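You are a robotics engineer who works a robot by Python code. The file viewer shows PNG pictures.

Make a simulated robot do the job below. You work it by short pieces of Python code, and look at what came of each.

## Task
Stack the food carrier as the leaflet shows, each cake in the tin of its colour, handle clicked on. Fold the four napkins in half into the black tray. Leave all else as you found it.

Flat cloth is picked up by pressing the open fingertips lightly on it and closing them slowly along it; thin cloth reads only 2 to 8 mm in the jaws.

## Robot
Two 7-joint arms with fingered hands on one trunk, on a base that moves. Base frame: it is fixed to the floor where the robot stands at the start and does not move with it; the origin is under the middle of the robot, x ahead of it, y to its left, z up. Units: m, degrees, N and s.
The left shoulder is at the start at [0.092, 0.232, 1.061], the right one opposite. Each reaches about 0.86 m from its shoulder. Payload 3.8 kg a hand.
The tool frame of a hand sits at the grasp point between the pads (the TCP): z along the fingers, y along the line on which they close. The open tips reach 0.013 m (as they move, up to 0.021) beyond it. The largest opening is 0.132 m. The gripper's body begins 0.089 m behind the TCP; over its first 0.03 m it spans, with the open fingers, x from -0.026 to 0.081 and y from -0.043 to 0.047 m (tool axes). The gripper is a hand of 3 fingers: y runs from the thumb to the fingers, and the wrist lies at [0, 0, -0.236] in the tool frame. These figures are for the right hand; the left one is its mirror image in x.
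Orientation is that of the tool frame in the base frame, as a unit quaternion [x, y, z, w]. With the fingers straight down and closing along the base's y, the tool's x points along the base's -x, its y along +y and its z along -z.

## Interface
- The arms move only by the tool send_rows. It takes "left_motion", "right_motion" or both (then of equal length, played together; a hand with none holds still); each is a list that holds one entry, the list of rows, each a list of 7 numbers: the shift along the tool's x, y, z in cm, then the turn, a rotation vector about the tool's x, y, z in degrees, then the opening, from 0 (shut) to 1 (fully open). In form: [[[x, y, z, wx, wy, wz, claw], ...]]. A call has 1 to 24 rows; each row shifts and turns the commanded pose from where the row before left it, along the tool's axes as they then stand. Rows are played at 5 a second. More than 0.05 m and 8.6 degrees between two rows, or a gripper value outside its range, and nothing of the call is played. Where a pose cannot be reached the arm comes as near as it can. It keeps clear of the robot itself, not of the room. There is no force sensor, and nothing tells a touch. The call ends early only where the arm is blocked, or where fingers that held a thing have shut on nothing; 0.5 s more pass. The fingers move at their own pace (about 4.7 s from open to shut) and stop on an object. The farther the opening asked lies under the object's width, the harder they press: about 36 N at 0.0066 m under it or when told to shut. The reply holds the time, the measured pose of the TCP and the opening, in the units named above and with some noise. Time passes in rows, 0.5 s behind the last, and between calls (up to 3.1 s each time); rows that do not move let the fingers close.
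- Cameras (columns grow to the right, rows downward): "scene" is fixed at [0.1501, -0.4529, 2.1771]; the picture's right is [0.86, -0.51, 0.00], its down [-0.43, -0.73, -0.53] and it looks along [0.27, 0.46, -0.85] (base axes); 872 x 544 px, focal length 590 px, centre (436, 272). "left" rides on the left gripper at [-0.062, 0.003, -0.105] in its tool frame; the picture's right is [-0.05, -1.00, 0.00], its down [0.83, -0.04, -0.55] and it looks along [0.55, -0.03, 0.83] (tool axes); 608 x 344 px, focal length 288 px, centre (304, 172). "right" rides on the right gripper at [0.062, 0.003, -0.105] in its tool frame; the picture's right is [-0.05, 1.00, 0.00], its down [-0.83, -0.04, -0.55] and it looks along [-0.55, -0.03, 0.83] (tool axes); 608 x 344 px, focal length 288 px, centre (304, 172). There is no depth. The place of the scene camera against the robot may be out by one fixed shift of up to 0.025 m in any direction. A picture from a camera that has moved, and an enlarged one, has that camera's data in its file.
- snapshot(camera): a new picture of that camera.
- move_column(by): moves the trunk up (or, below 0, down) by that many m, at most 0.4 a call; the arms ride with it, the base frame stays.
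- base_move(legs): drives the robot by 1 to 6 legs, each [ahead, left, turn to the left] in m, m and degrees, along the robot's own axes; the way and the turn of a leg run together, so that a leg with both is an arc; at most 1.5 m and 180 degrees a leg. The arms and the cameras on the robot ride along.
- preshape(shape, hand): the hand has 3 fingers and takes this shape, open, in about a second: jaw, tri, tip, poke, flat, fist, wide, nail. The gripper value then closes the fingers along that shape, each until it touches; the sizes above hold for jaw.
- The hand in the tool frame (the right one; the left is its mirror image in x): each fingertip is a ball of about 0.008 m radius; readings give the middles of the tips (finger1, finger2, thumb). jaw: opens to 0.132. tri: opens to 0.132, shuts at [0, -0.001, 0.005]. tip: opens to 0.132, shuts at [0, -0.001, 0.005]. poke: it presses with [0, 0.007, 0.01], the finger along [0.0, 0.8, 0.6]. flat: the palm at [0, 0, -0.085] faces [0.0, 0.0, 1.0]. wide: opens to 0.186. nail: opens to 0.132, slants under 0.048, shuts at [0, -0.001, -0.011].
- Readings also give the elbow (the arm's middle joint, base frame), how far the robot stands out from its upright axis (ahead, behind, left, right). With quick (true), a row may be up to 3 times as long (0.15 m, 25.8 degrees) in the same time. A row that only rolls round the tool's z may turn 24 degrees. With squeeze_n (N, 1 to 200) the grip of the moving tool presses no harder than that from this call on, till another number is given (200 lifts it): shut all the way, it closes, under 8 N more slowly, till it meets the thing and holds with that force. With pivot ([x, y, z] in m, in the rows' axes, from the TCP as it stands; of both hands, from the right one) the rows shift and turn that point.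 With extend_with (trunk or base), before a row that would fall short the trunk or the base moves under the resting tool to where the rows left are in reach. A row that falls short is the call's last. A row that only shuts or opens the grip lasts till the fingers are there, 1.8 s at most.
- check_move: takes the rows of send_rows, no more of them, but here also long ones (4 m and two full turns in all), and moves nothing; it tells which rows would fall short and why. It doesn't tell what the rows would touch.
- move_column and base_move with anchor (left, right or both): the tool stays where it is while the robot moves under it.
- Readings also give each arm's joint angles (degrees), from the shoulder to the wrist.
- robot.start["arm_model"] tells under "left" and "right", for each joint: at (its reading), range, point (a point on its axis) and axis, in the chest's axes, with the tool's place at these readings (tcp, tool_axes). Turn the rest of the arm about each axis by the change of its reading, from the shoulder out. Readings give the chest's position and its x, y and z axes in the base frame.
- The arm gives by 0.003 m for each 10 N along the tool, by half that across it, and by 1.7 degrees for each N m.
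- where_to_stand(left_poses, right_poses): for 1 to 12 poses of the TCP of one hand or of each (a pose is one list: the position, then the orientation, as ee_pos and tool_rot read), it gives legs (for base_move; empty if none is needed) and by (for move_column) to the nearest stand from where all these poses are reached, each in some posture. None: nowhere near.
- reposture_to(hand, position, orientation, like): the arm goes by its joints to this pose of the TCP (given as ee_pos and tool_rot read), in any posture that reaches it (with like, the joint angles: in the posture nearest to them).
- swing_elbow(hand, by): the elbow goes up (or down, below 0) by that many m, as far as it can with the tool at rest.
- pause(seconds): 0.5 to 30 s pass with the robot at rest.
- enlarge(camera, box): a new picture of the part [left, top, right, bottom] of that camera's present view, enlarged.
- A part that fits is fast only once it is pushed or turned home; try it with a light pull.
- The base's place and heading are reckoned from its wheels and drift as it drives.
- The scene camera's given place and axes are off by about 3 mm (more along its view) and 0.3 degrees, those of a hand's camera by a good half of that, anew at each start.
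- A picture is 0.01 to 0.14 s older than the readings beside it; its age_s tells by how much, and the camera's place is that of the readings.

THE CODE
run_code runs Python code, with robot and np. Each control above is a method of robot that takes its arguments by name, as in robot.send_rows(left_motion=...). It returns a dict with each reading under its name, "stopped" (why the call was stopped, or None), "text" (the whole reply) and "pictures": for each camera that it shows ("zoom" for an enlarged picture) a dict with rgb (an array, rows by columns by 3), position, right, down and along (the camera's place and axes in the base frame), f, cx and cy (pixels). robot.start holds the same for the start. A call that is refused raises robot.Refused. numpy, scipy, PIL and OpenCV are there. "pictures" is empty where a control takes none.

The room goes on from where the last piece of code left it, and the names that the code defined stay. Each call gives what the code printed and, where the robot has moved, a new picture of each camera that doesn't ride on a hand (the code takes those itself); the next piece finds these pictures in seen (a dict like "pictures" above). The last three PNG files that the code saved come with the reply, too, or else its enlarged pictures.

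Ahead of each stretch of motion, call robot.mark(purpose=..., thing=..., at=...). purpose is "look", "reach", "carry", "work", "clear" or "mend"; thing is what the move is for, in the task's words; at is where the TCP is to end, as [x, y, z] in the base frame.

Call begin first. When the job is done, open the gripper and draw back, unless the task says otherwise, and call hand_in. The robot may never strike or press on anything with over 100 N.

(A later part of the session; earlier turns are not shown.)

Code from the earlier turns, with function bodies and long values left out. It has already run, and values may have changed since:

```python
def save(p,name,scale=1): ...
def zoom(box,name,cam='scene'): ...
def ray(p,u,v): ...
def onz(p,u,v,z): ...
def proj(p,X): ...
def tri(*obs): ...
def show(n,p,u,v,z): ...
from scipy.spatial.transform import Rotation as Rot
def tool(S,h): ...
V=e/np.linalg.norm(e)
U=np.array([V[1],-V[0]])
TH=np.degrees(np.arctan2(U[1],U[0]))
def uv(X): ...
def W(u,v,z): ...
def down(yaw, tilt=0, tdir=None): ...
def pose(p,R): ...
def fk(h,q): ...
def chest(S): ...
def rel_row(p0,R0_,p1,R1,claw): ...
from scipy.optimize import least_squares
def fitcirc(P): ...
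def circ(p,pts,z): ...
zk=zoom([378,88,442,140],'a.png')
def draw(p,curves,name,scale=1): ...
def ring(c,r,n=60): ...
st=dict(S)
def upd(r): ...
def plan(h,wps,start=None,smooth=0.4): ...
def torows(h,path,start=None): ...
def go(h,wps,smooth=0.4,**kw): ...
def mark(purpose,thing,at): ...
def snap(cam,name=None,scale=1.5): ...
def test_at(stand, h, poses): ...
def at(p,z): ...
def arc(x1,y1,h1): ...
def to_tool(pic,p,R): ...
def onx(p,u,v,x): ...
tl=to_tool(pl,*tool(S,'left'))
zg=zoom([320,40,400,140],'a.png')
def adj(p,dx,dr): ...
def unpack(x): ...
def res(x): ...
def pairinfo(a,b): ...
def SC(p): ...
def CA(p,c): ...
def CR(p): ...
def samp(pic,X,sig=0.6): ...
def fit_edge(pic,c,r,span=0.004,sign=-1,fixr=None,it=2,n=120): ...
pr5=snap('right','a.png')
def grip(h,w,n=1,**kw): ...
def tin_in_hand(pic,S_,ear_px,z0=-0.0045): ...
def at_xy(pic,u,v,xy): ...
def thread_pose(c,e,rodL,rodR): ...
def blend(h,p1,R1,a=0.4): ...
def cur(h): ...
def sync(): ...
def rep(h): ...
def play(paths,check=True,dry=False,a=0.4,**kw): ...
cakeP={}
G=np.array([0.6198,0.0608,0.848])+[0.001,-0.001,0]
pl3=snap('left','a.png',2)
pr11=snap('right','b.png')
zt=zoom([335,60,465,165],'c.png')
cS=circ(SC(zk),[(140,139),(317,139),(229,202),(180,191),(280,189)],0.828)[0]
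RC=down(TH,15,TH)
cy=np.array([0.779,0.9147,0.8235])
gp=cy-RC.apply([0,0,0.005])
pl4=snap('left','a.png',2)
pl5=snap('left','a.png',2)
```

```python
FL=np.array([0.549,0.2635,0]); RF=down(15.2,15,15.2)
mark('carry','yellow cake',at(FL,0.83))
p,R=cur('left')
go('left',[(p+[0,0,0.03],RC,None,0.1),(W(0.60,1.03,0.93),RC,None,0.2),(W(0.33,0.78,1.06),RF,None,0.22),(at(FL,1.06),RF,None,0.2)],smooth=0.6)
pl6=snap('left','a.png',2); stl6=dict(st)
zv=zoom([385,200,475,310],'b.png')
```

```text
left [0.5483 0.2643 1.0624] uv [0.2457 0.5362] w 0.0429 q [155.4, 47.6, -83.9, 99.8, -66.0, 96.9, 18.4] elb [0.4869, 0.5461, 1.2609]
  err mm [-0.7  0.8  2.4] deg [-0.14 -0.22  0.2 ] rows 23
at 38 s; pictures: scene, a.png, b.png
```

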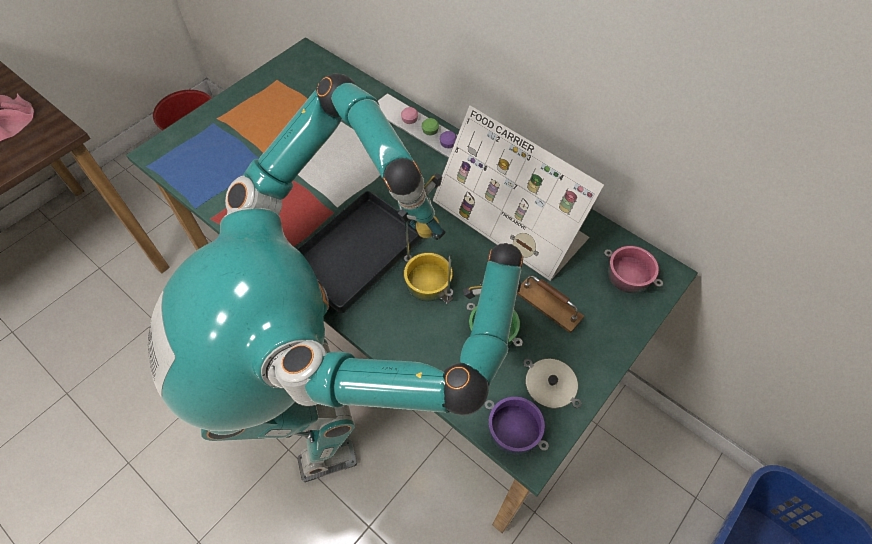

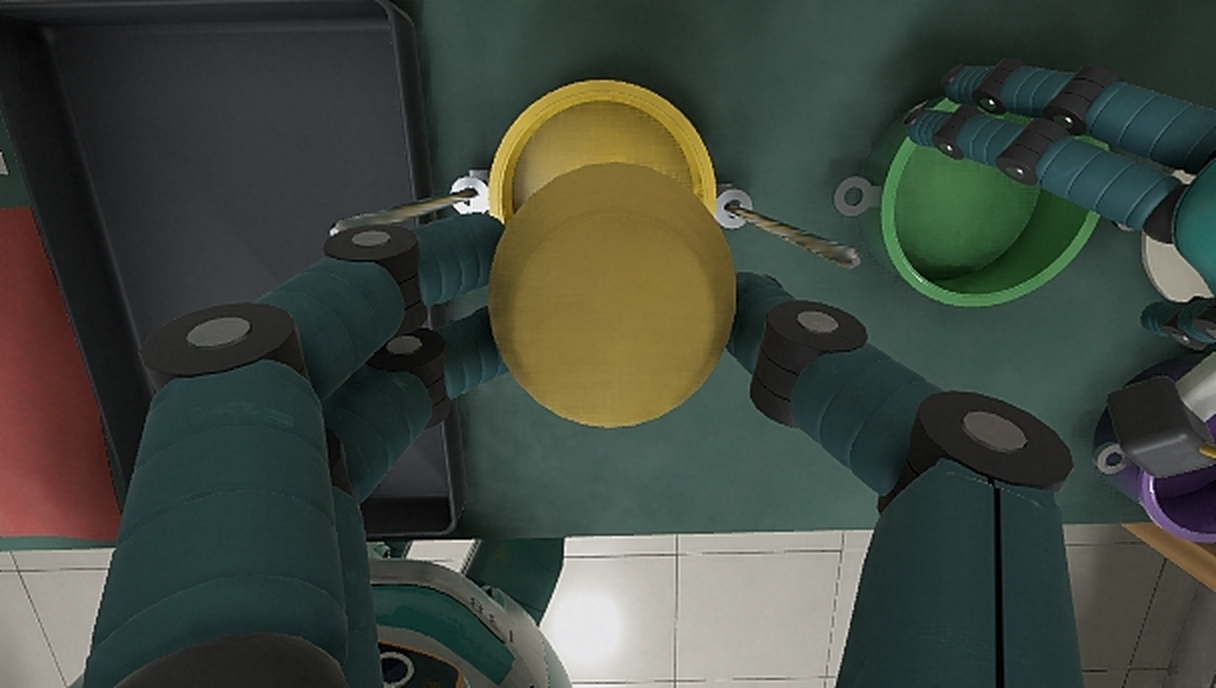

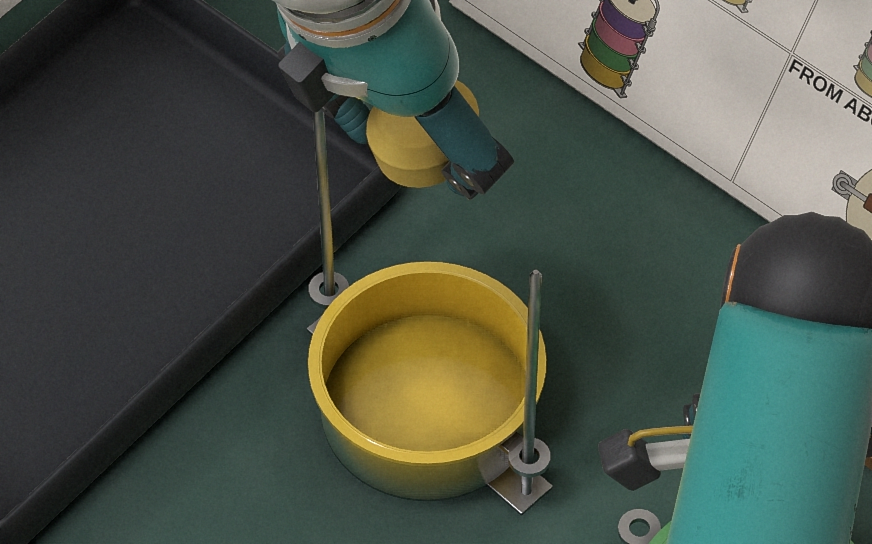

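```python
print(st['left_fingertips'])
zw=zoom([400,205,460,255],'a.png')
zx=zoom([200,60,410,230],'b.png','left')
rr_=snap('right','c.png')
print(fit_edge(pl6,at(FL,0.852),0.0635,0.005,sign=0))
print('ears',onz(pl6,470/2,196/2,0.8425),onz(pl6,733/2,209/2,0.8425),'tipR',onz(pl6,853/2,262/2,1.012))
```

```text
[[-0.0118, 0.0287, 0.0049], [0.012, 0.026, 0.0052], [0.0001, -0.0305, 0.0038]]
(array([0.5509, 0.2646, 0.852 ]), 0.06308, 62)
ears [0.5312 0.337  0.8425] [0.5707 0.1923 0.8425] tipR [0.5711 0.1948 1.012 ]
at 38 s; pictures: a.png, b.png, c.png
```

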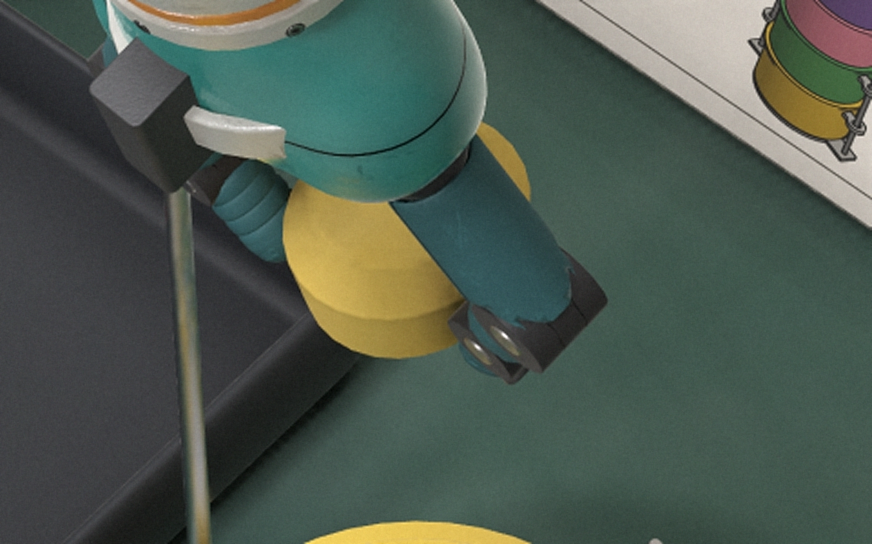

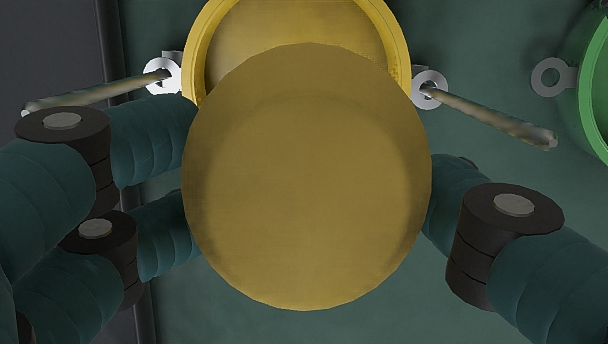

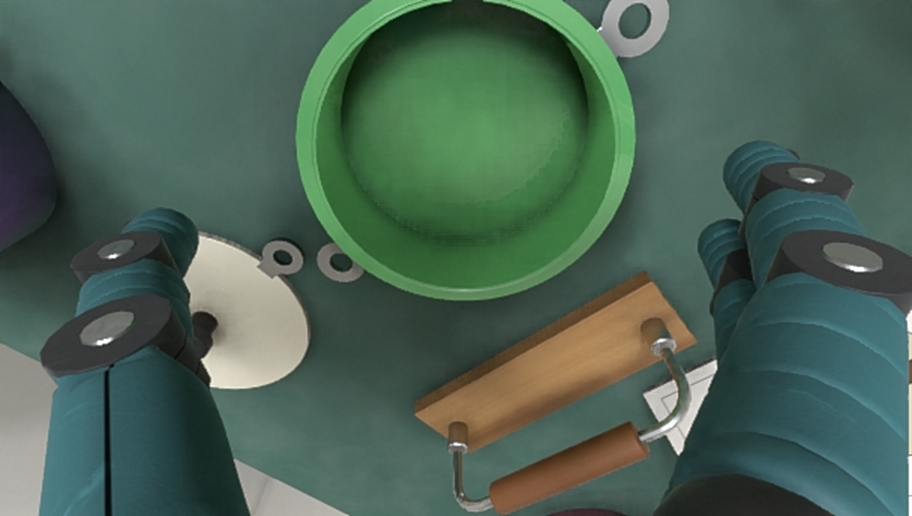

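```python
for z in (0.800,0.803,0.806): print(z,circ(CR(pr5),[(299/1.5,150/1.5),(627/1.5,150/1.5),(462/1.5,302/1.5),(462/1.5,5/1.5)],z))
FL=np.array([0.551,0.2648,0]); hf=Rot.from_euler('z',15.2,degrees=True)
pp=FL+hf.apply([0.003,-0.0005,0])
mark('carry','yellow cake',at(pp,0.831))
go('left',[(at(pp,0.89),RF,None,0.14),(at(pp,0.831),RF,None,0.06)],squeeze_n=2.5)
pl7=snap('left','a.png',2)
zy=zoom([390,235,470,310],'b.png')
```

```text
0.8 (array([0.4208, 0.1721]), np.float64(0.05773624770317332), np.float64(0.001504739619829984))
0.803 (array([0.4195, 0.1725]), np.float64(0.05656354125016163), np.float64(0.0014741761881455276))
0.806 (array([0.4183, 0.1728]), np.float64(0.055390834797154655), np.float64(0.0014436127564659354))
left [0.5531 0.265  0.8368] uv [0.2505 0.5353] w 0.04 q [136.8, 42.6, -96.6, 115.2, -89.6, 77.2, 34.8] elb [0.541, 0.5289, 1.163]
  err mm [-0.9261 -0.1041  5.8   ] deg [-0.5  -0.15  0.16] rows 14
at 42 s; pictures: scene, a.png, b.png
```

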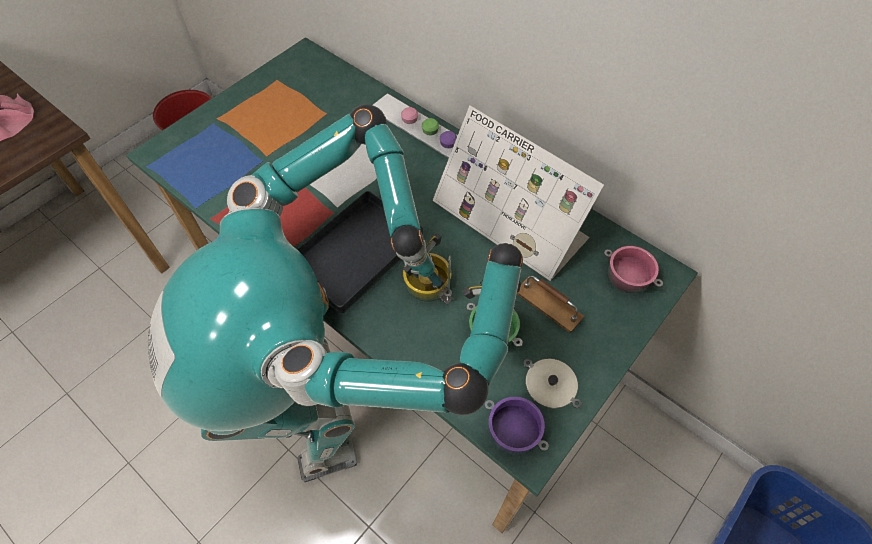

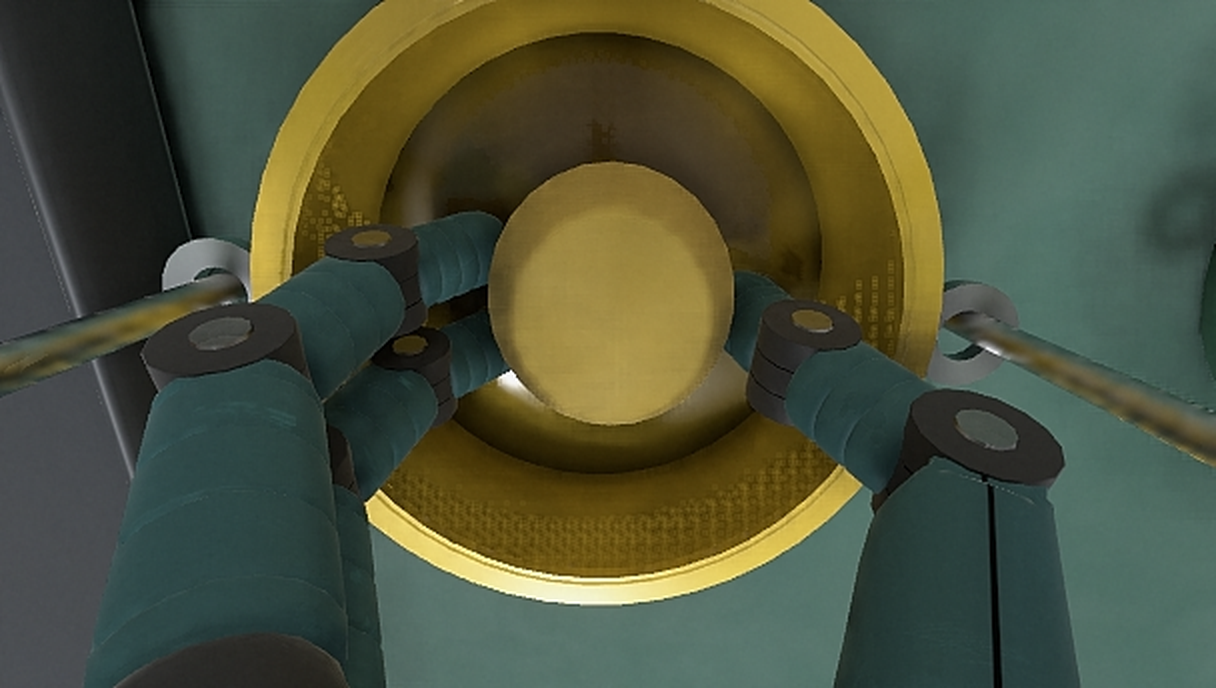

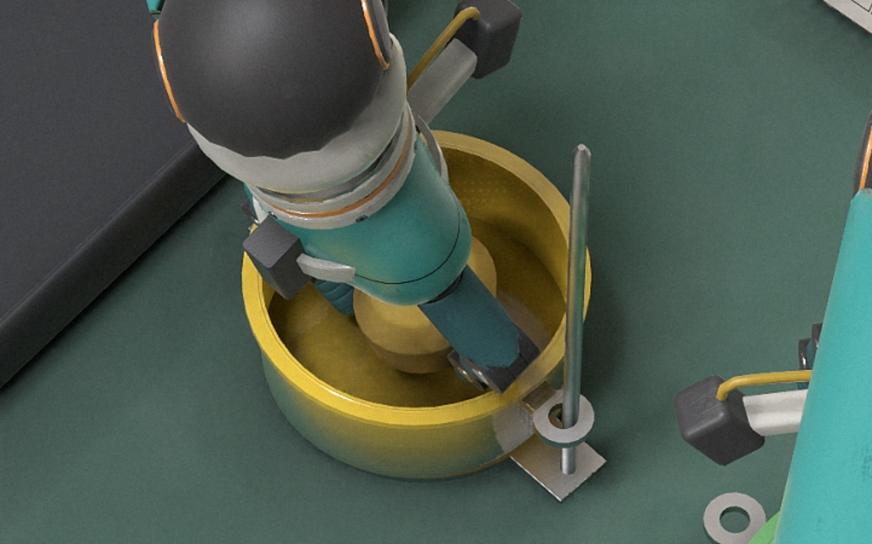

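```python
print({k:st[k] for k in ('chest position','trunk travel left (down, up)','right_ee_pos','left_fingertips','robot x, y, heading')})
r=robot.snapshot(camera='left'); print(r['text'], r['pictures']['left']['position'], pl7['position'])
for z in (0.849,0.852,0.855): print(fit_edge(pl7,at(FL,z),0.0635,0.005,sign=0))
for z in (0.803,0.806,0.809): print(z,circ(pl7,[(382/2,220/2),(821/2,250/2),(604/2,32/2),(600/2,474/2)],z))
for z in (0.833,0.836,0.839): print(z,circ(pl7,[(488/2,290/2),(735/2,295/2),(612/2,162/2),(610/2,425/2)],z))
```

```text
{'chest position': [0.1546, 0.3099, 1.0436], 'trunk travel left (down, up)': [-0.344, 0.137], 'right_ee_pos': [0.6209, 0.0602, 0.9003], 'left_fingertips': [[-0.0118, 0.0287, 0.0049], [0.0123, 0.0249, 0.0044], [-0.0007, -0.0295, 0.0039]], 'robot x, y, heading': [0.1057, 0.319, -8.5]}
taken [0.5826 0.2773 0.954 ] [0.5826 0.2773 0.954 ]
(array([0.5512, 0.266 , 0.849 ]), 0.06502, 74)
(array([0.5521, 0.2663, 0.852 ]), 0.06318, 74)
(array([0.553 , 0.2666, 0.855 ]), 0.06132, 73)
0.803 (array([0.5512, 0.2653]), np.float64(0.05874908629152919), np.float64(0.0003808994649523445))
0.806 (array([0.5518, 0.2656]), np.float64(0.057581885901635536), np.float64(0.00037333192590902065))
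0.809 (array([0.5524, 0.2658]), np.float64(0.05641468551173378), np.float64(0.00036576438687460633))
0.833 (array([0.5532, 0.2641]), np.float64(0.02798884628097008), np.float64(0.0013204859629327298))
0.836 (array([0.5539, 0.2644]), np.float64(0.027294907943433824), np.float64(0.001287746641528878))
0.839 (array([0.5547, 0.2647]), np.float64(0.0266009696058818), np.float64(0.0012550073201417836))
at 42 s; pictures: none, as the robot has not moved
```

```python
p,R=cur('left')
go('left',[(p-[0,0,0.005],None,None,0.03)],smooth=0.2)
pl8=snap('left','a.png',2)
print(fit_edge(pl8,at(FL,0.852),0.0635,0.005,sign=0))
```

```text
left [0.5539 0.2646 0.8353] uv [0.2511 0.5347] w 0.039 q [136.4, 42.8, -96.6, 115.2, -90.1, 76.8, 34.7] elb [0.542, 0.53, 1.1611]
  err mm [ 0.8 -0.4  3.5] deg [-0.34 -0.03 -0.06] rows 2
(array([0.5521, 0.2658, 0.852 ]), 0.06321, 72)
at 42 s; pictures: scene, a.png
```

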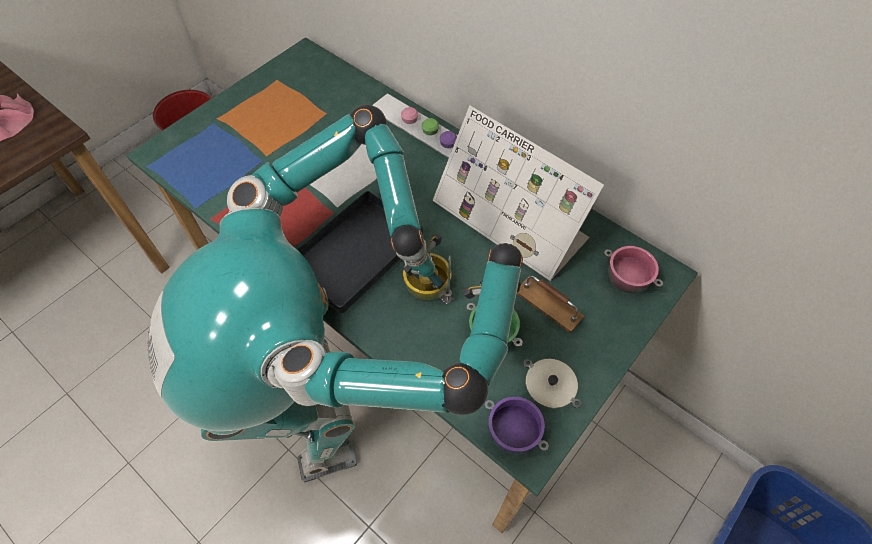

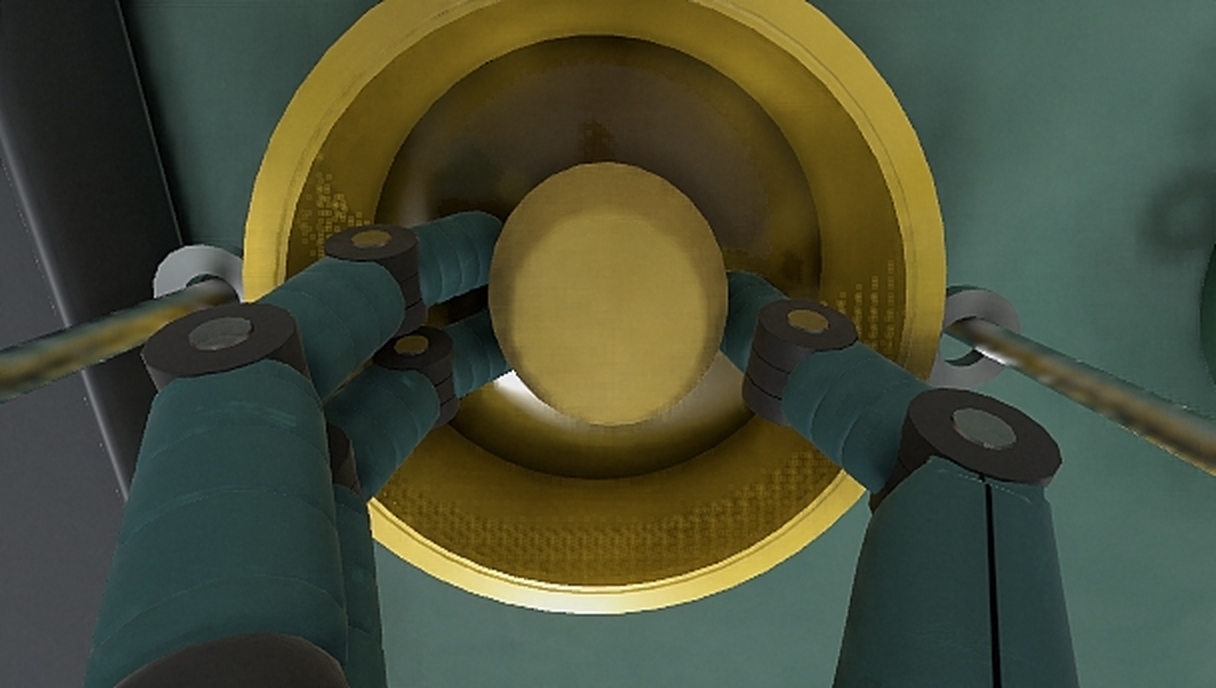

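```python
mark('clear','yellow cake',at(pp,1.06))
grip('left',0.060)
sync()
pl9=snap('left','a.png',2)
zy=zoom([400,245,460,305],'b.png')
print(fit_edge(pl9,at(pp,0.83),0.0277,0.005,sign=0))
```

```text
left w 0.0499 [[-0.012, 0.0384, 0.0063], [0.0118, 0.0331, 0.0056], [0.0005, -0.0296, 0.0037]] [0.5563, 0.2623, 0.839] t 47.9
(array([0.5574, 0.266 , 0.83  ]), 0.02718, 71)
at 48 s; pictures: scene, a.png, b.png
```

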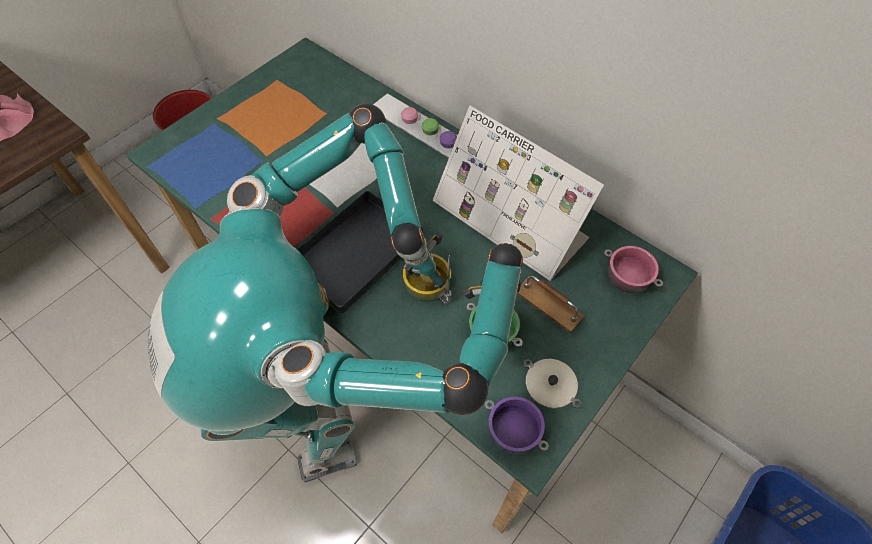

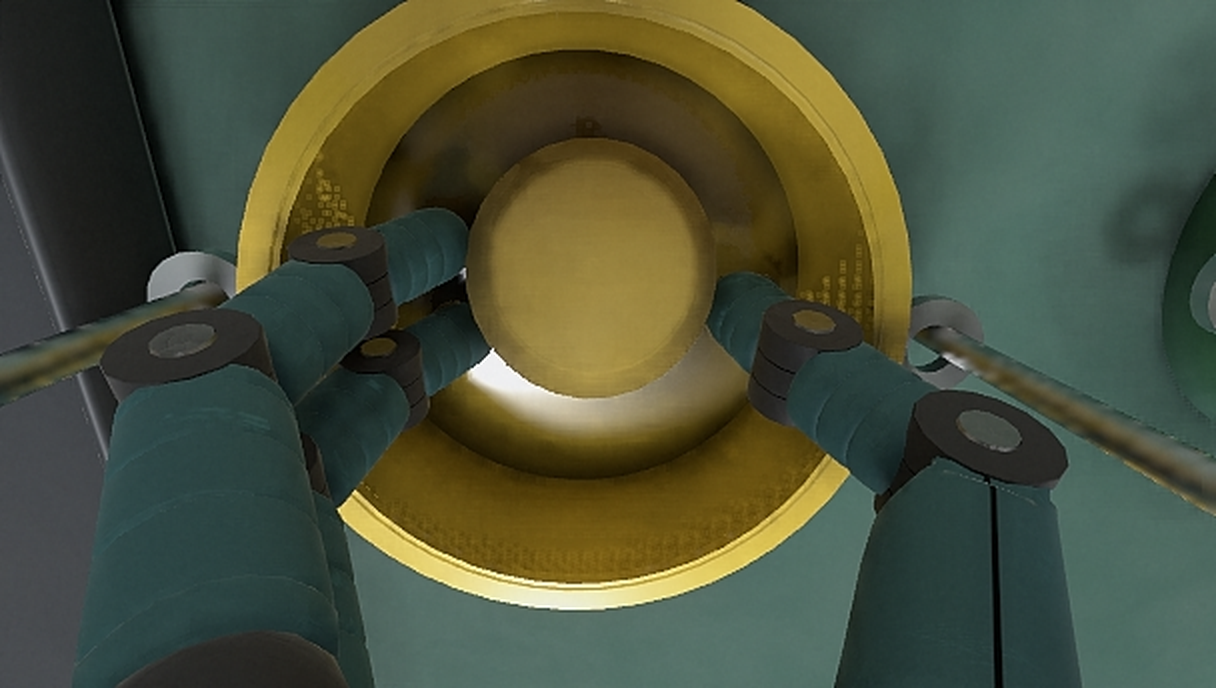

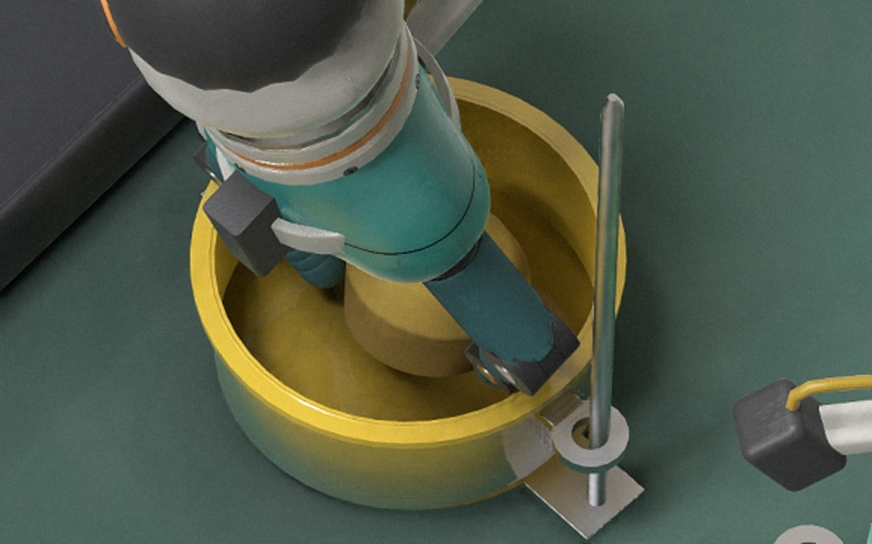

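```python
c0=np.array([0.5486,0.2698,0.852])
print(fit_edge(SC(zv),c0,0.0635,0.004,sign=0),fit_edge(SC(zy),c0,0.0635,0.004,sign=0))
print('rodR base',onz(SC(zv),526,491,0.804),onz(SC(zy),597,502,0.804),'tip',onz(SC(zv),537,272,1.012),onz(SC(zy),615,99,1.012))
print(fit_edge(pl9,at(FL,0.852),0.0635,0.005,sign=0))
t9=to_tool(pl9,*tool(st,'left'))
for n,q,x in (('f k2',(337,241),-.0225),('f k1',(182,340),-.0235),('t k2',(812,321),-.0115),('t k1',(991,430),-.0125)): print(n,onx(t9,q[0]/2,q[1]/2,x))
print(st['left_joint angles'],st['left_tool_rot'],np.degrees((tool(st,'left')[1]*RF.inv()).as_rotvec()),st['chest position'])
za_=zoom([350,110,560,280],'a.png','left')
zb_=zoom([30,80,260,270],'b.png','left')
zc_=zoom([370,190,470,310],'c.png')
```

```text
(array([0.5486, 0.2692, 0.852 ]), 0.06333, 113) (array([0.5454, 0.2704, 0.852 ]), 0.06331, 87)
rodR base [0.5678 0.1973 0.804 ] [0.5651 0.195  0.804 ] tip [0.5695 0.1981 1.012 ] [0.5667 0.1966 1.012 ]
(array([0.5509, 0.266 , 0.852 ]), 0.0633, 77)
f k2 [-0.0225  0.0431 -0.022 ]
f k1 [-0.0235  0.0484 -0.0518]
t k2 [-0.0115 -0.0342 -0.0215]
t k1 [-0.0125 -0.0493 -0.049 ]
[136.5, 43.3, -96.2, 115.2, -90.1, 76.4, 34.8] [-0.137, 0.982, 0.002, 0.13] [-1.7952 -0.3217  0.4452] [0.1544, 0.3096, 1.0435]
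at 50 s; pictures: a.png, b.png, c.png
```

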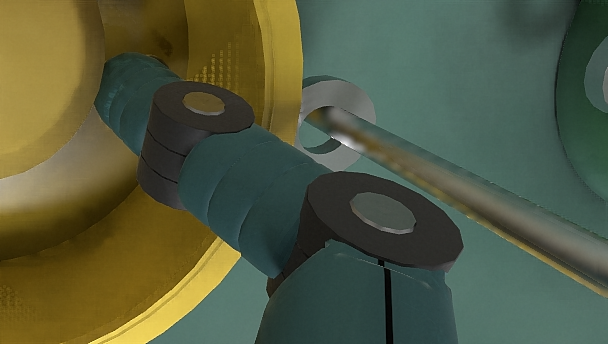

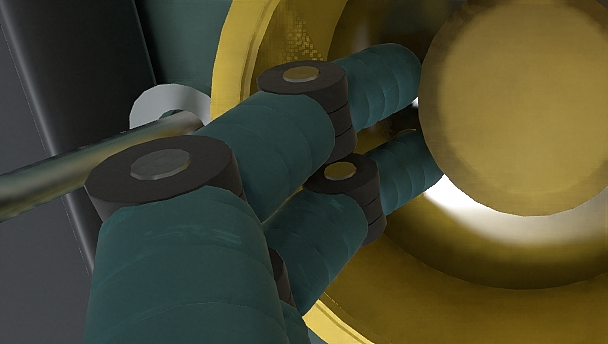

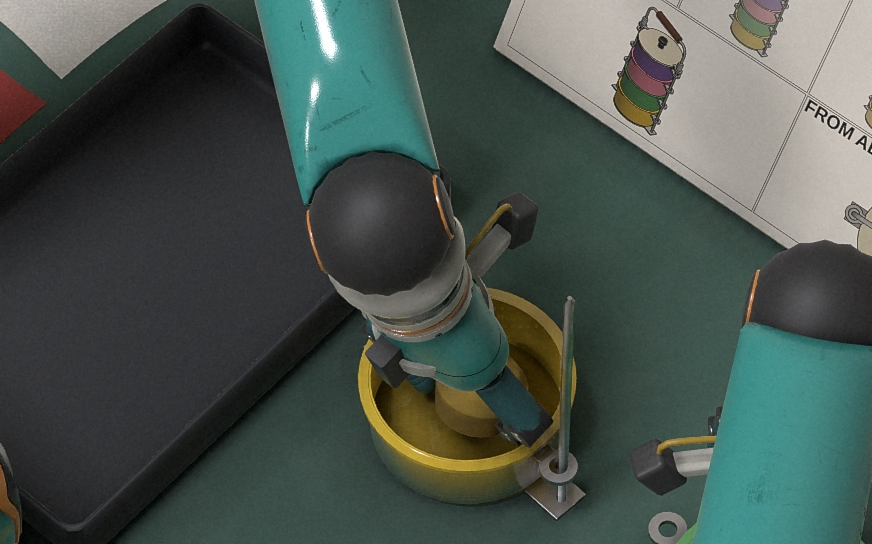

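```python
p,R=cur('left')
path=[(p+[0,0,dz],R,w/0.132) for dz,w in ((0.004,0.050),(0.008,0.048),(0.013,0.046),(0.02,0.046),(0.032,0.046),(0.048,0.046),(0.06,0.046))]
play({'left':path},a=1.0)
pl10=snap('left','a.png',2)
zy2=zoom([400,245,460,305],'b.png')
```

```text
left [0.5531 0.2643 0.8885] uv [0.2502 0.5347] w 0.046 q [141.4, 44.7, -93.3, 113.8, -82.8, 80.8, 30.5] elb [0.5302, 0.536, 1.191]
  err mm [ -3.2   2.  -10.5] deg [ 1.69  0.35 -0.82] rows 7
at 54 s; pictures: scene, a.png, b.png
```

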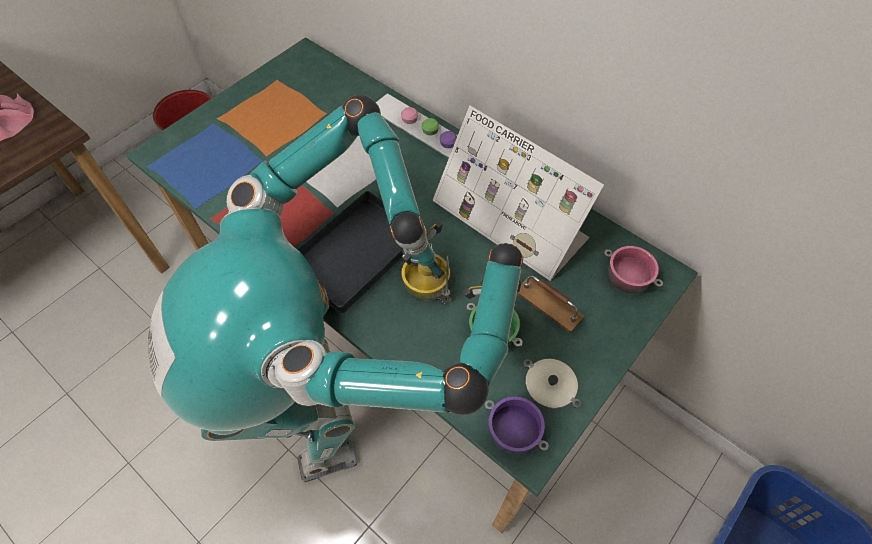

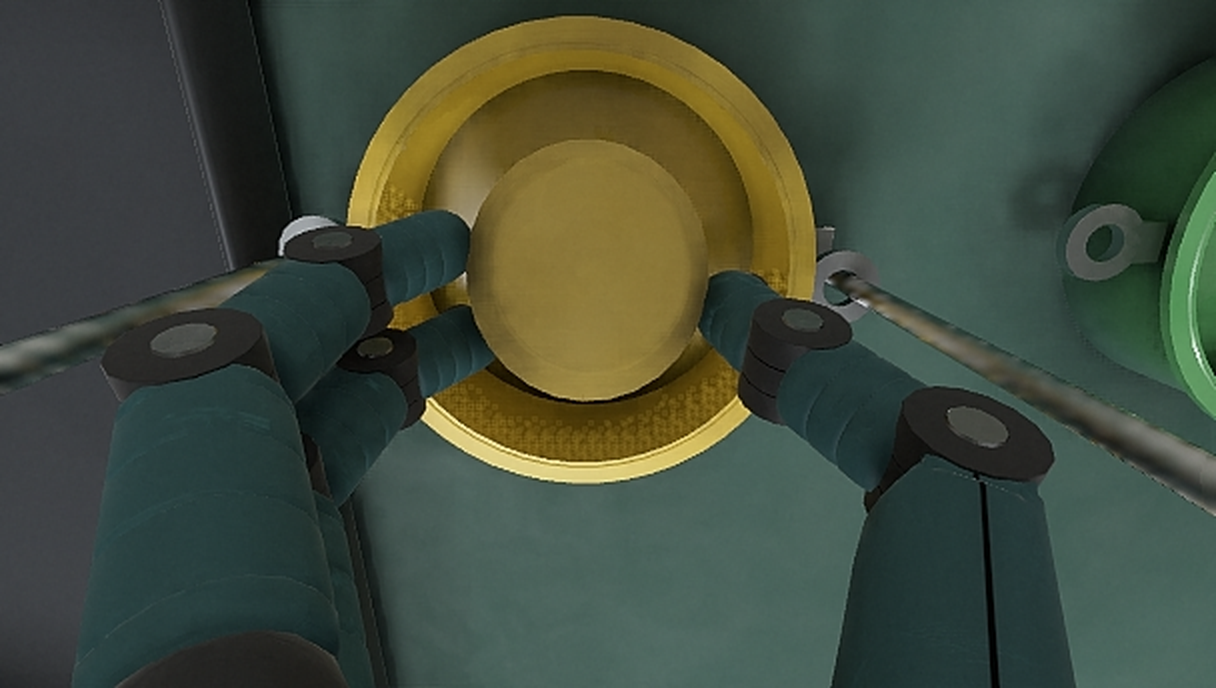

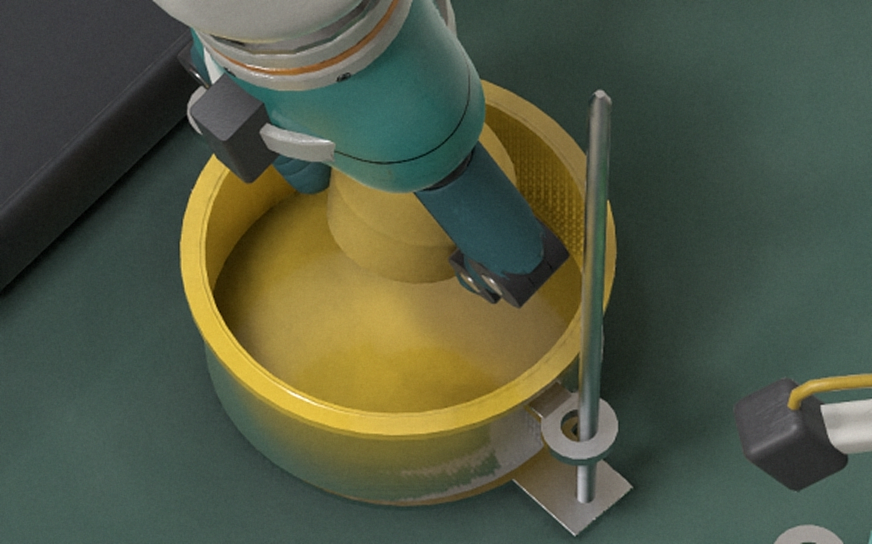

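```python
print(st['left_fingertips'],st['left_width'])
# state at which zg and pl2 were taken
pS=np.array([0.5667,0.6718,1.0604]); RS=Rot.from_quat([-0.168,0.986,-0.001,0.002])
g=to_tool(SC(zg),pS,RS)
print('tips proj',proj(g,np.array([[0.0119,0.0436,0.0051],[0,-0.0457,0.0039],[-0.0112,0.0445,0.0048]])))
def shiftfit(g,obs):
    f=lambda x:np.concatenate([proj(adj(g,x,np.zeros(3)),np.array(X))-q for X,q in obs]+[x/0.005])
    so=least_squares(f,np.zeros(3),x_scale=0.001); return adj(g,so.x,np.zeros(3)),so
g2,so=shiftfit(g,[([0.0119,0.0436,0.0051],(335,399)),([0,-0.0457,0.0039],(486,474)),([-0.0112,0.0445,0.0048],(369,375))]); print(so.x,so.fun)
for h in (0.006,0.008,0.010):
    print('h',h)
    for n,qs,qc,x0 in (('f k2',(302,371),(220,181),0.0118),('f k1',(289,312),(115,260),0.0118),('t k2',(473,456),(660,245),0),('t k1',(481,413),(785,337),0)):
        print('  ',n,onx(g2,*qs,x0+h)[1:],onx(tl,qc[0]/1.5,qc[1]/1.5,-x0-h)[1:])
print(fit_edge(SC(zy2),c0,0.0635,0.005,sign=0),onz(SC(zy2),585,498,0.804),onz(SC(zy2),600,95,1.012))
print(fit_edge(pl10,at(FL,0.852),0.0635,0.006,sign=0))
```

```text
[[-0.0124, 0.0378, 0.0052], [0.0122, 0.0327, 0.0042], [-0.0003, -0.0279, 0.0039]] 0.046
tips proj [[344.1096 400.7308]
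 [491.9947 469.3592]
 [375.8754 374.4099]]
[-0.0058  0.0014  0.0042] [ 1.59    2.8395 -1.0497 -3.2311 -0.4721  0.4065 -1.1535  0.2742  0.8351]
h 0.006
   f k2 [ 0.0586 -0.0101] [ 0.0551 -0.0128]
   f k1 [ 0.06   -0.0459] [ 0.0577 -0.0454]
   t k2 [-0.0454 -0.01  ] [-0.051  -0.0131]
   t k1 [-0.0552 -0.043 ] [-0.0623 -0.0451]
h 0.008
   f k2 [ 0.0559 -0.013 ] [ 0.0526 -0.0171]
   f k1 [ 0.0573 -0.0488] [ 0.0552 -0.0482]
   t k2 [-0.0478 -0.0129] [-0.049  -0.0165]
   t k1 [-0.0575 -0.0458] [-0.06   -0.0473]
h 0.01
   f k2 [ 0.0533 -0.0159] [ 0.0502 -0.0213]
   f k1 [ 0.0547 -0.0516] [ 0.0526 -0.0509]
   t k2 [-0.0501 -0.0158] [-0.047  -0.0198]
   t k1 [-0.0598 -0.0486] [-0.0576 -0.0495]
(array([0.5484, 0.2726, 0.852 ]), 0.06033, 43) [0.5628 0.1979 0.804 ] [0.564  0.1997 1.012 ]
(array([0.549 , 0.2697, 0.852 ]), 0.06326, 86)
at 54 s; pictures: none, as the robot has not moved
```

```python
FL=np.array([0.549,0.2692,0]); pp=FL+hf.apply([0.003,-0.001,0])
mark('mend','yellow cake',at(pp,0.846))
go('left',[(at(pp,0.87),RF,None,0.06),(at(pp,0.846),RF,None,0.04)])
if abs(st['left_ee_pos'][2]-0.846)<0.002:
    grip('left',0.060)
pl11=snap('left','a.png',2)
zy3=zoom([400,245,460,305],'b.png')
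```

```text
left [0.5524 0.268  0.846 ] uv [0.2508 0.5384] w 0.0452 q [137.5, 43.3, -95.9, 115.4, -88.2, 78.2, 34.1] elb [0.539, 0.5319, 1.1679]
  err mm [ 0.2428 -1.0216  0.    ] deg [-0.08  0.02  0.33] rows 7
left w 0.0598 [[-0.0126, 0.0434, 0.005], [0.0117, 0.0375, 0.005], [0.0002, -0.0349, 0.0028]] [0.5519, 0.2688, 0.847] t 57.7
at 58 s; pictures: scene, a.png, b.png
```

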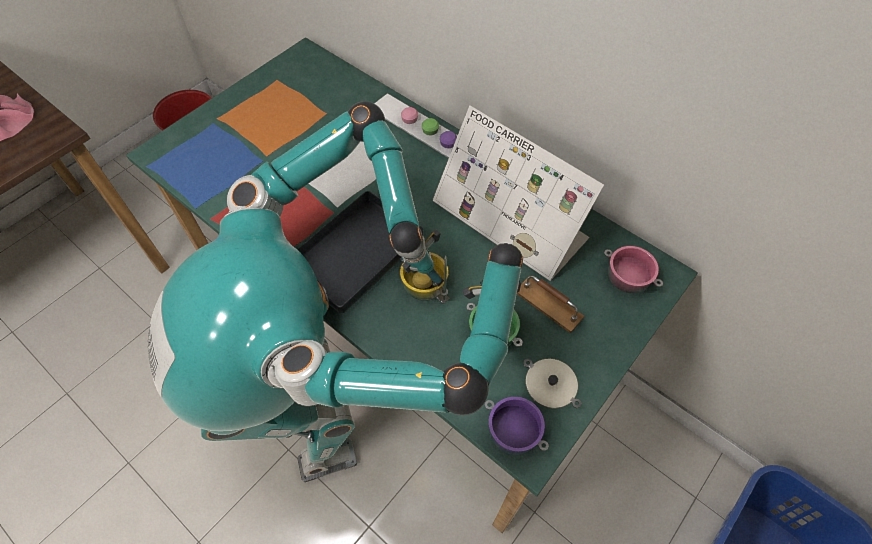

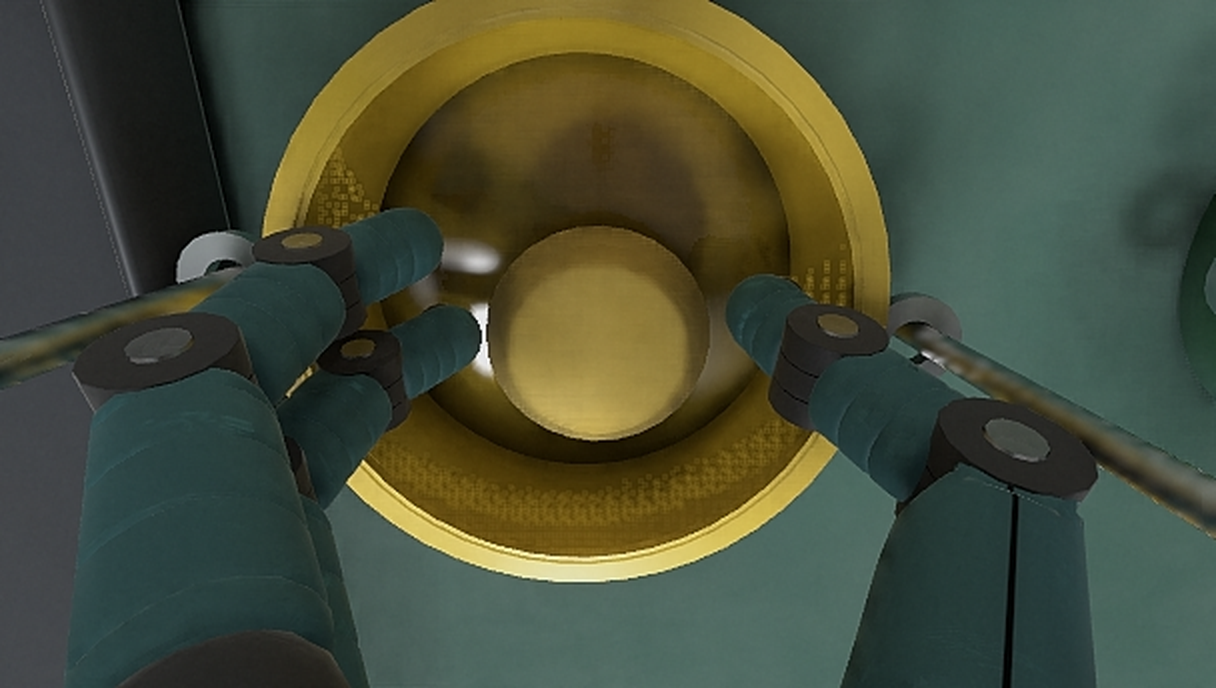

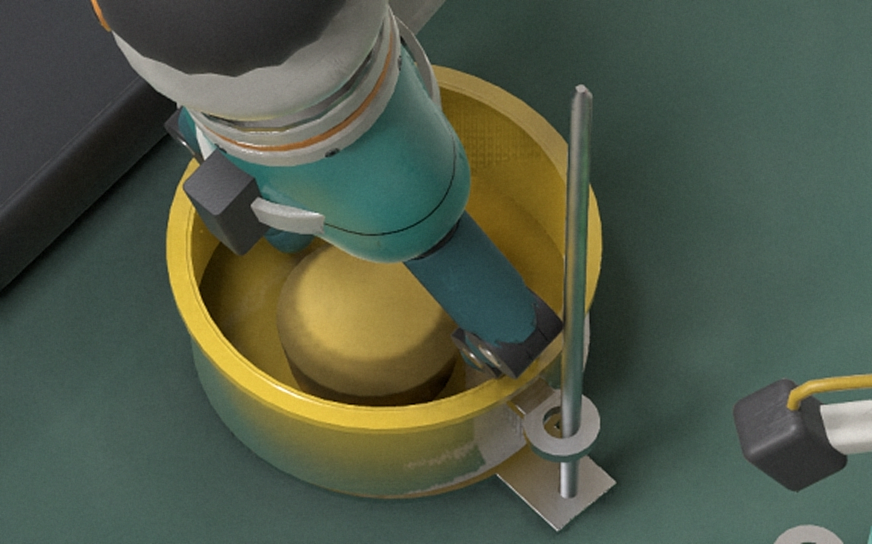

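```python
Gc,r_,n_=fit_edge(CR(pr11),at(G,0.848),0.0635,0.005,sign=0); print(Gc,r_,n_)
mark('clear','yellow cake',at(pp,1.06))
go('left',[(at(pp,0.87),RF,0.058,0.07),(at(pp,1.05),RF,0.058,0.18)])
offL=np.array([0.779,0.9147,0])-at(cakeP['y'],0); print(offL)
cg=cakeP['g']+offL
RC=down(TH,10,TH)
mark('reach','green cake',at(cg,0.832))
pb=plan('left',[(W(0.33,0.78,1.05),RF,0.07,0.22),(W(0.56,0.90,0.96),RC,0.07,0.22),(at(cg,0.90),RC,0.07,0.15)],smooth=0.6)
pa=plan('right',[(at(Gc,0.8425)+down(-19.7).apply([0,0.002,0]),down(-19.7),0.143,0.08)])
play({'left':pb,'right':pa})
pl12=snap('left','a.png',2); pr12=snap('right','b.png')
zv2=zoom([385,200,475,310],'c.png')
```

```text
[0.6242 0.0606 0.848 ] 0.06362 97
left [0.5519 0.2696 1.0496] uv [0.2508 0.5401] w 0.058 q [153.8, 48.6, -84.1, 101.5, -67.0, 95.9, 18.5] elb [0.4921, 0.552, 1.2551]
  err mm [-0.2572  0.5784 -0.4   ] deg [-0.18  0.25 -0.03] rows 9
[-0.0011 -0.0053  0.    ]
left [0.8358 0.7537 0.9003] uv [0.6781 0.9039] w 0.0689 q [120.8, 74.8, -93.9, 40.3, -76.0, 82.5, -70.6] elb [0.5001, 0.7119, 1.1138]
  err mm [-1.1165  0.8576  0.3   ] deg [-0.05 -0.13  0.11] rows 20
right [0.6258 0.0627 0.8422] uv [0.2526 0.3204] w 0.143 q [122.5, 64.8, -88.2, 95.7, 101.6, -81.7, -22.7] elb [0.4049, -0.137, 1.1149]
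  err mm [ 0.9063  0.1977 -0.3   ] deg [ 0.23 -0.04  0.12] rows 20
at 64 s; pictures: scene, a.png, b.png, c.png
```

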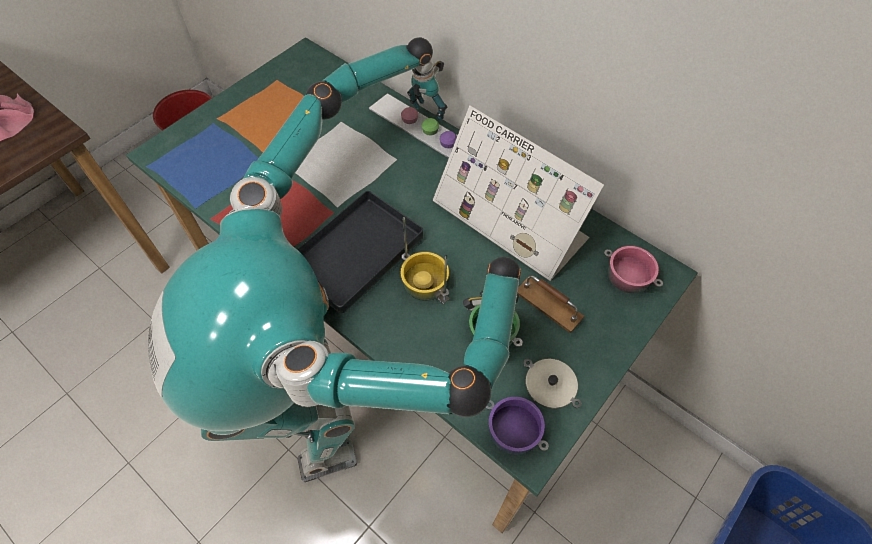

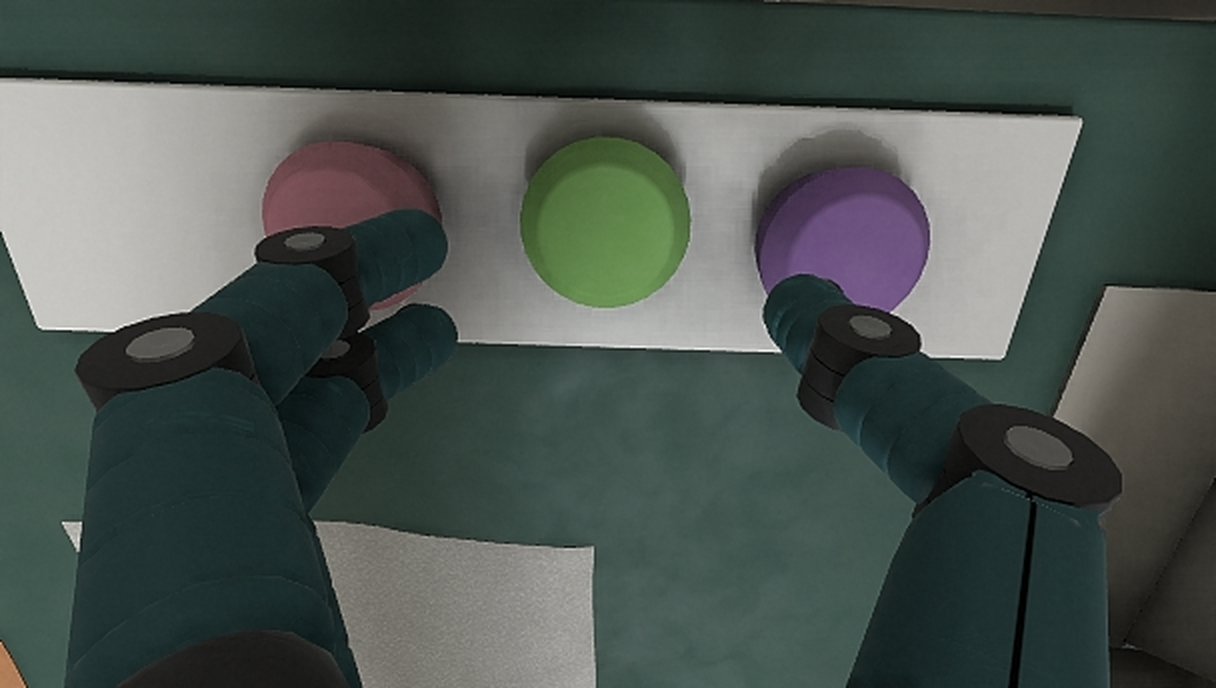

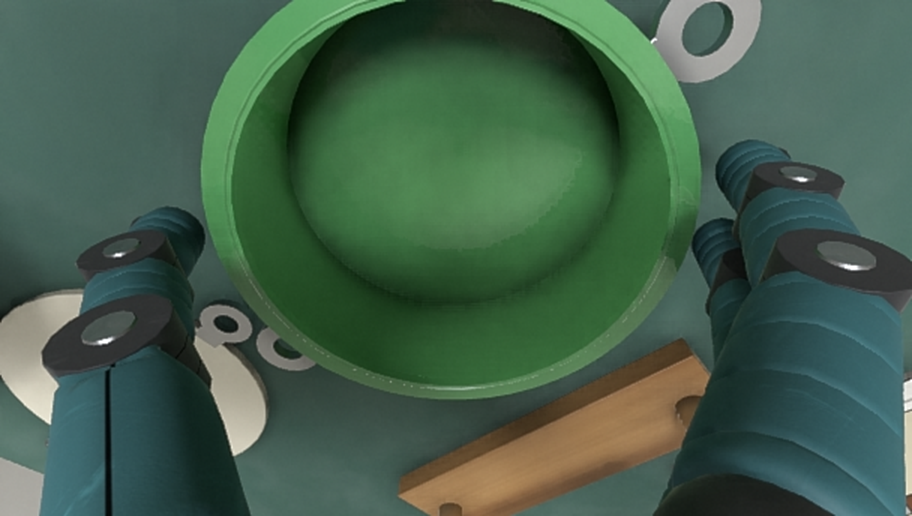

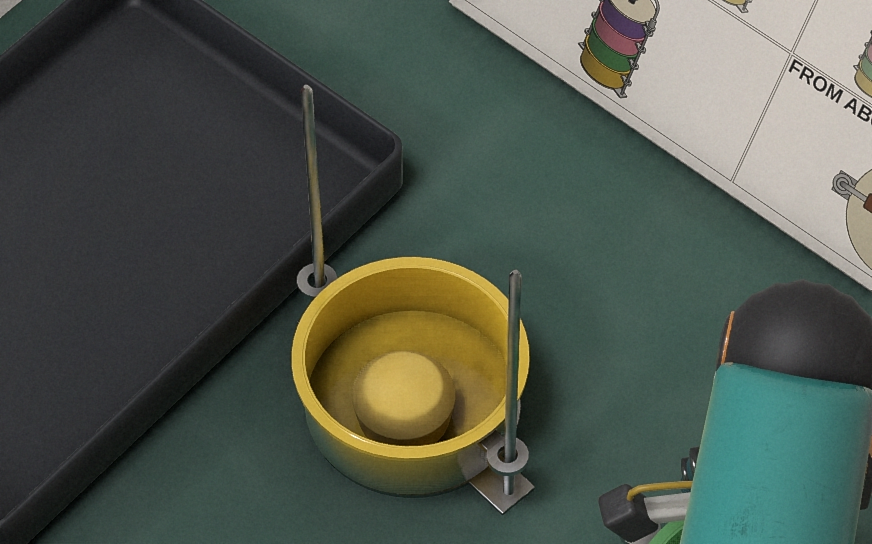

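```python
zt1=zoom([392,210,422,232],'b.png'); zt2=zoom([432,248,462,270],'c.png')
mark('reach','green tin',cur('right')[0])
grip('right',0.0,squeeze_n=15); stG=dict(st)
mark('carry','green tin',[0.543,0.274,0.895])
p,R=cur('right')
go('right',[(at(p,0.87),None,None,0.08),(at(p,1.04),down(-22),None,0.18)])
pr13=snap('right','a.png',2); st13=dict(st)
```

```text
right w 0.1209 [[0.0122, 0.066, 0.006], [-0.0125, 0.066, 0.0067], [0.0003, -0.0683, 0.0052]] [0.6258, 0.0626, 0.8421] t 66.1
right [0.6248 0.0628 1.0396] uv [0.2517 0.3208] w 0.1199 q [140.9, 63.5, -83.4, 81.7, 113.3, -102.9, -25.9] elb [0.393, -0.1101, 1.1971]
  err mm [-0.4562  0.2186 -0.4   ] deg [-0.18 -0.32  0.1 ] rows 9
at 68 s; pictures: scene, b.png, c.png, a.png
```

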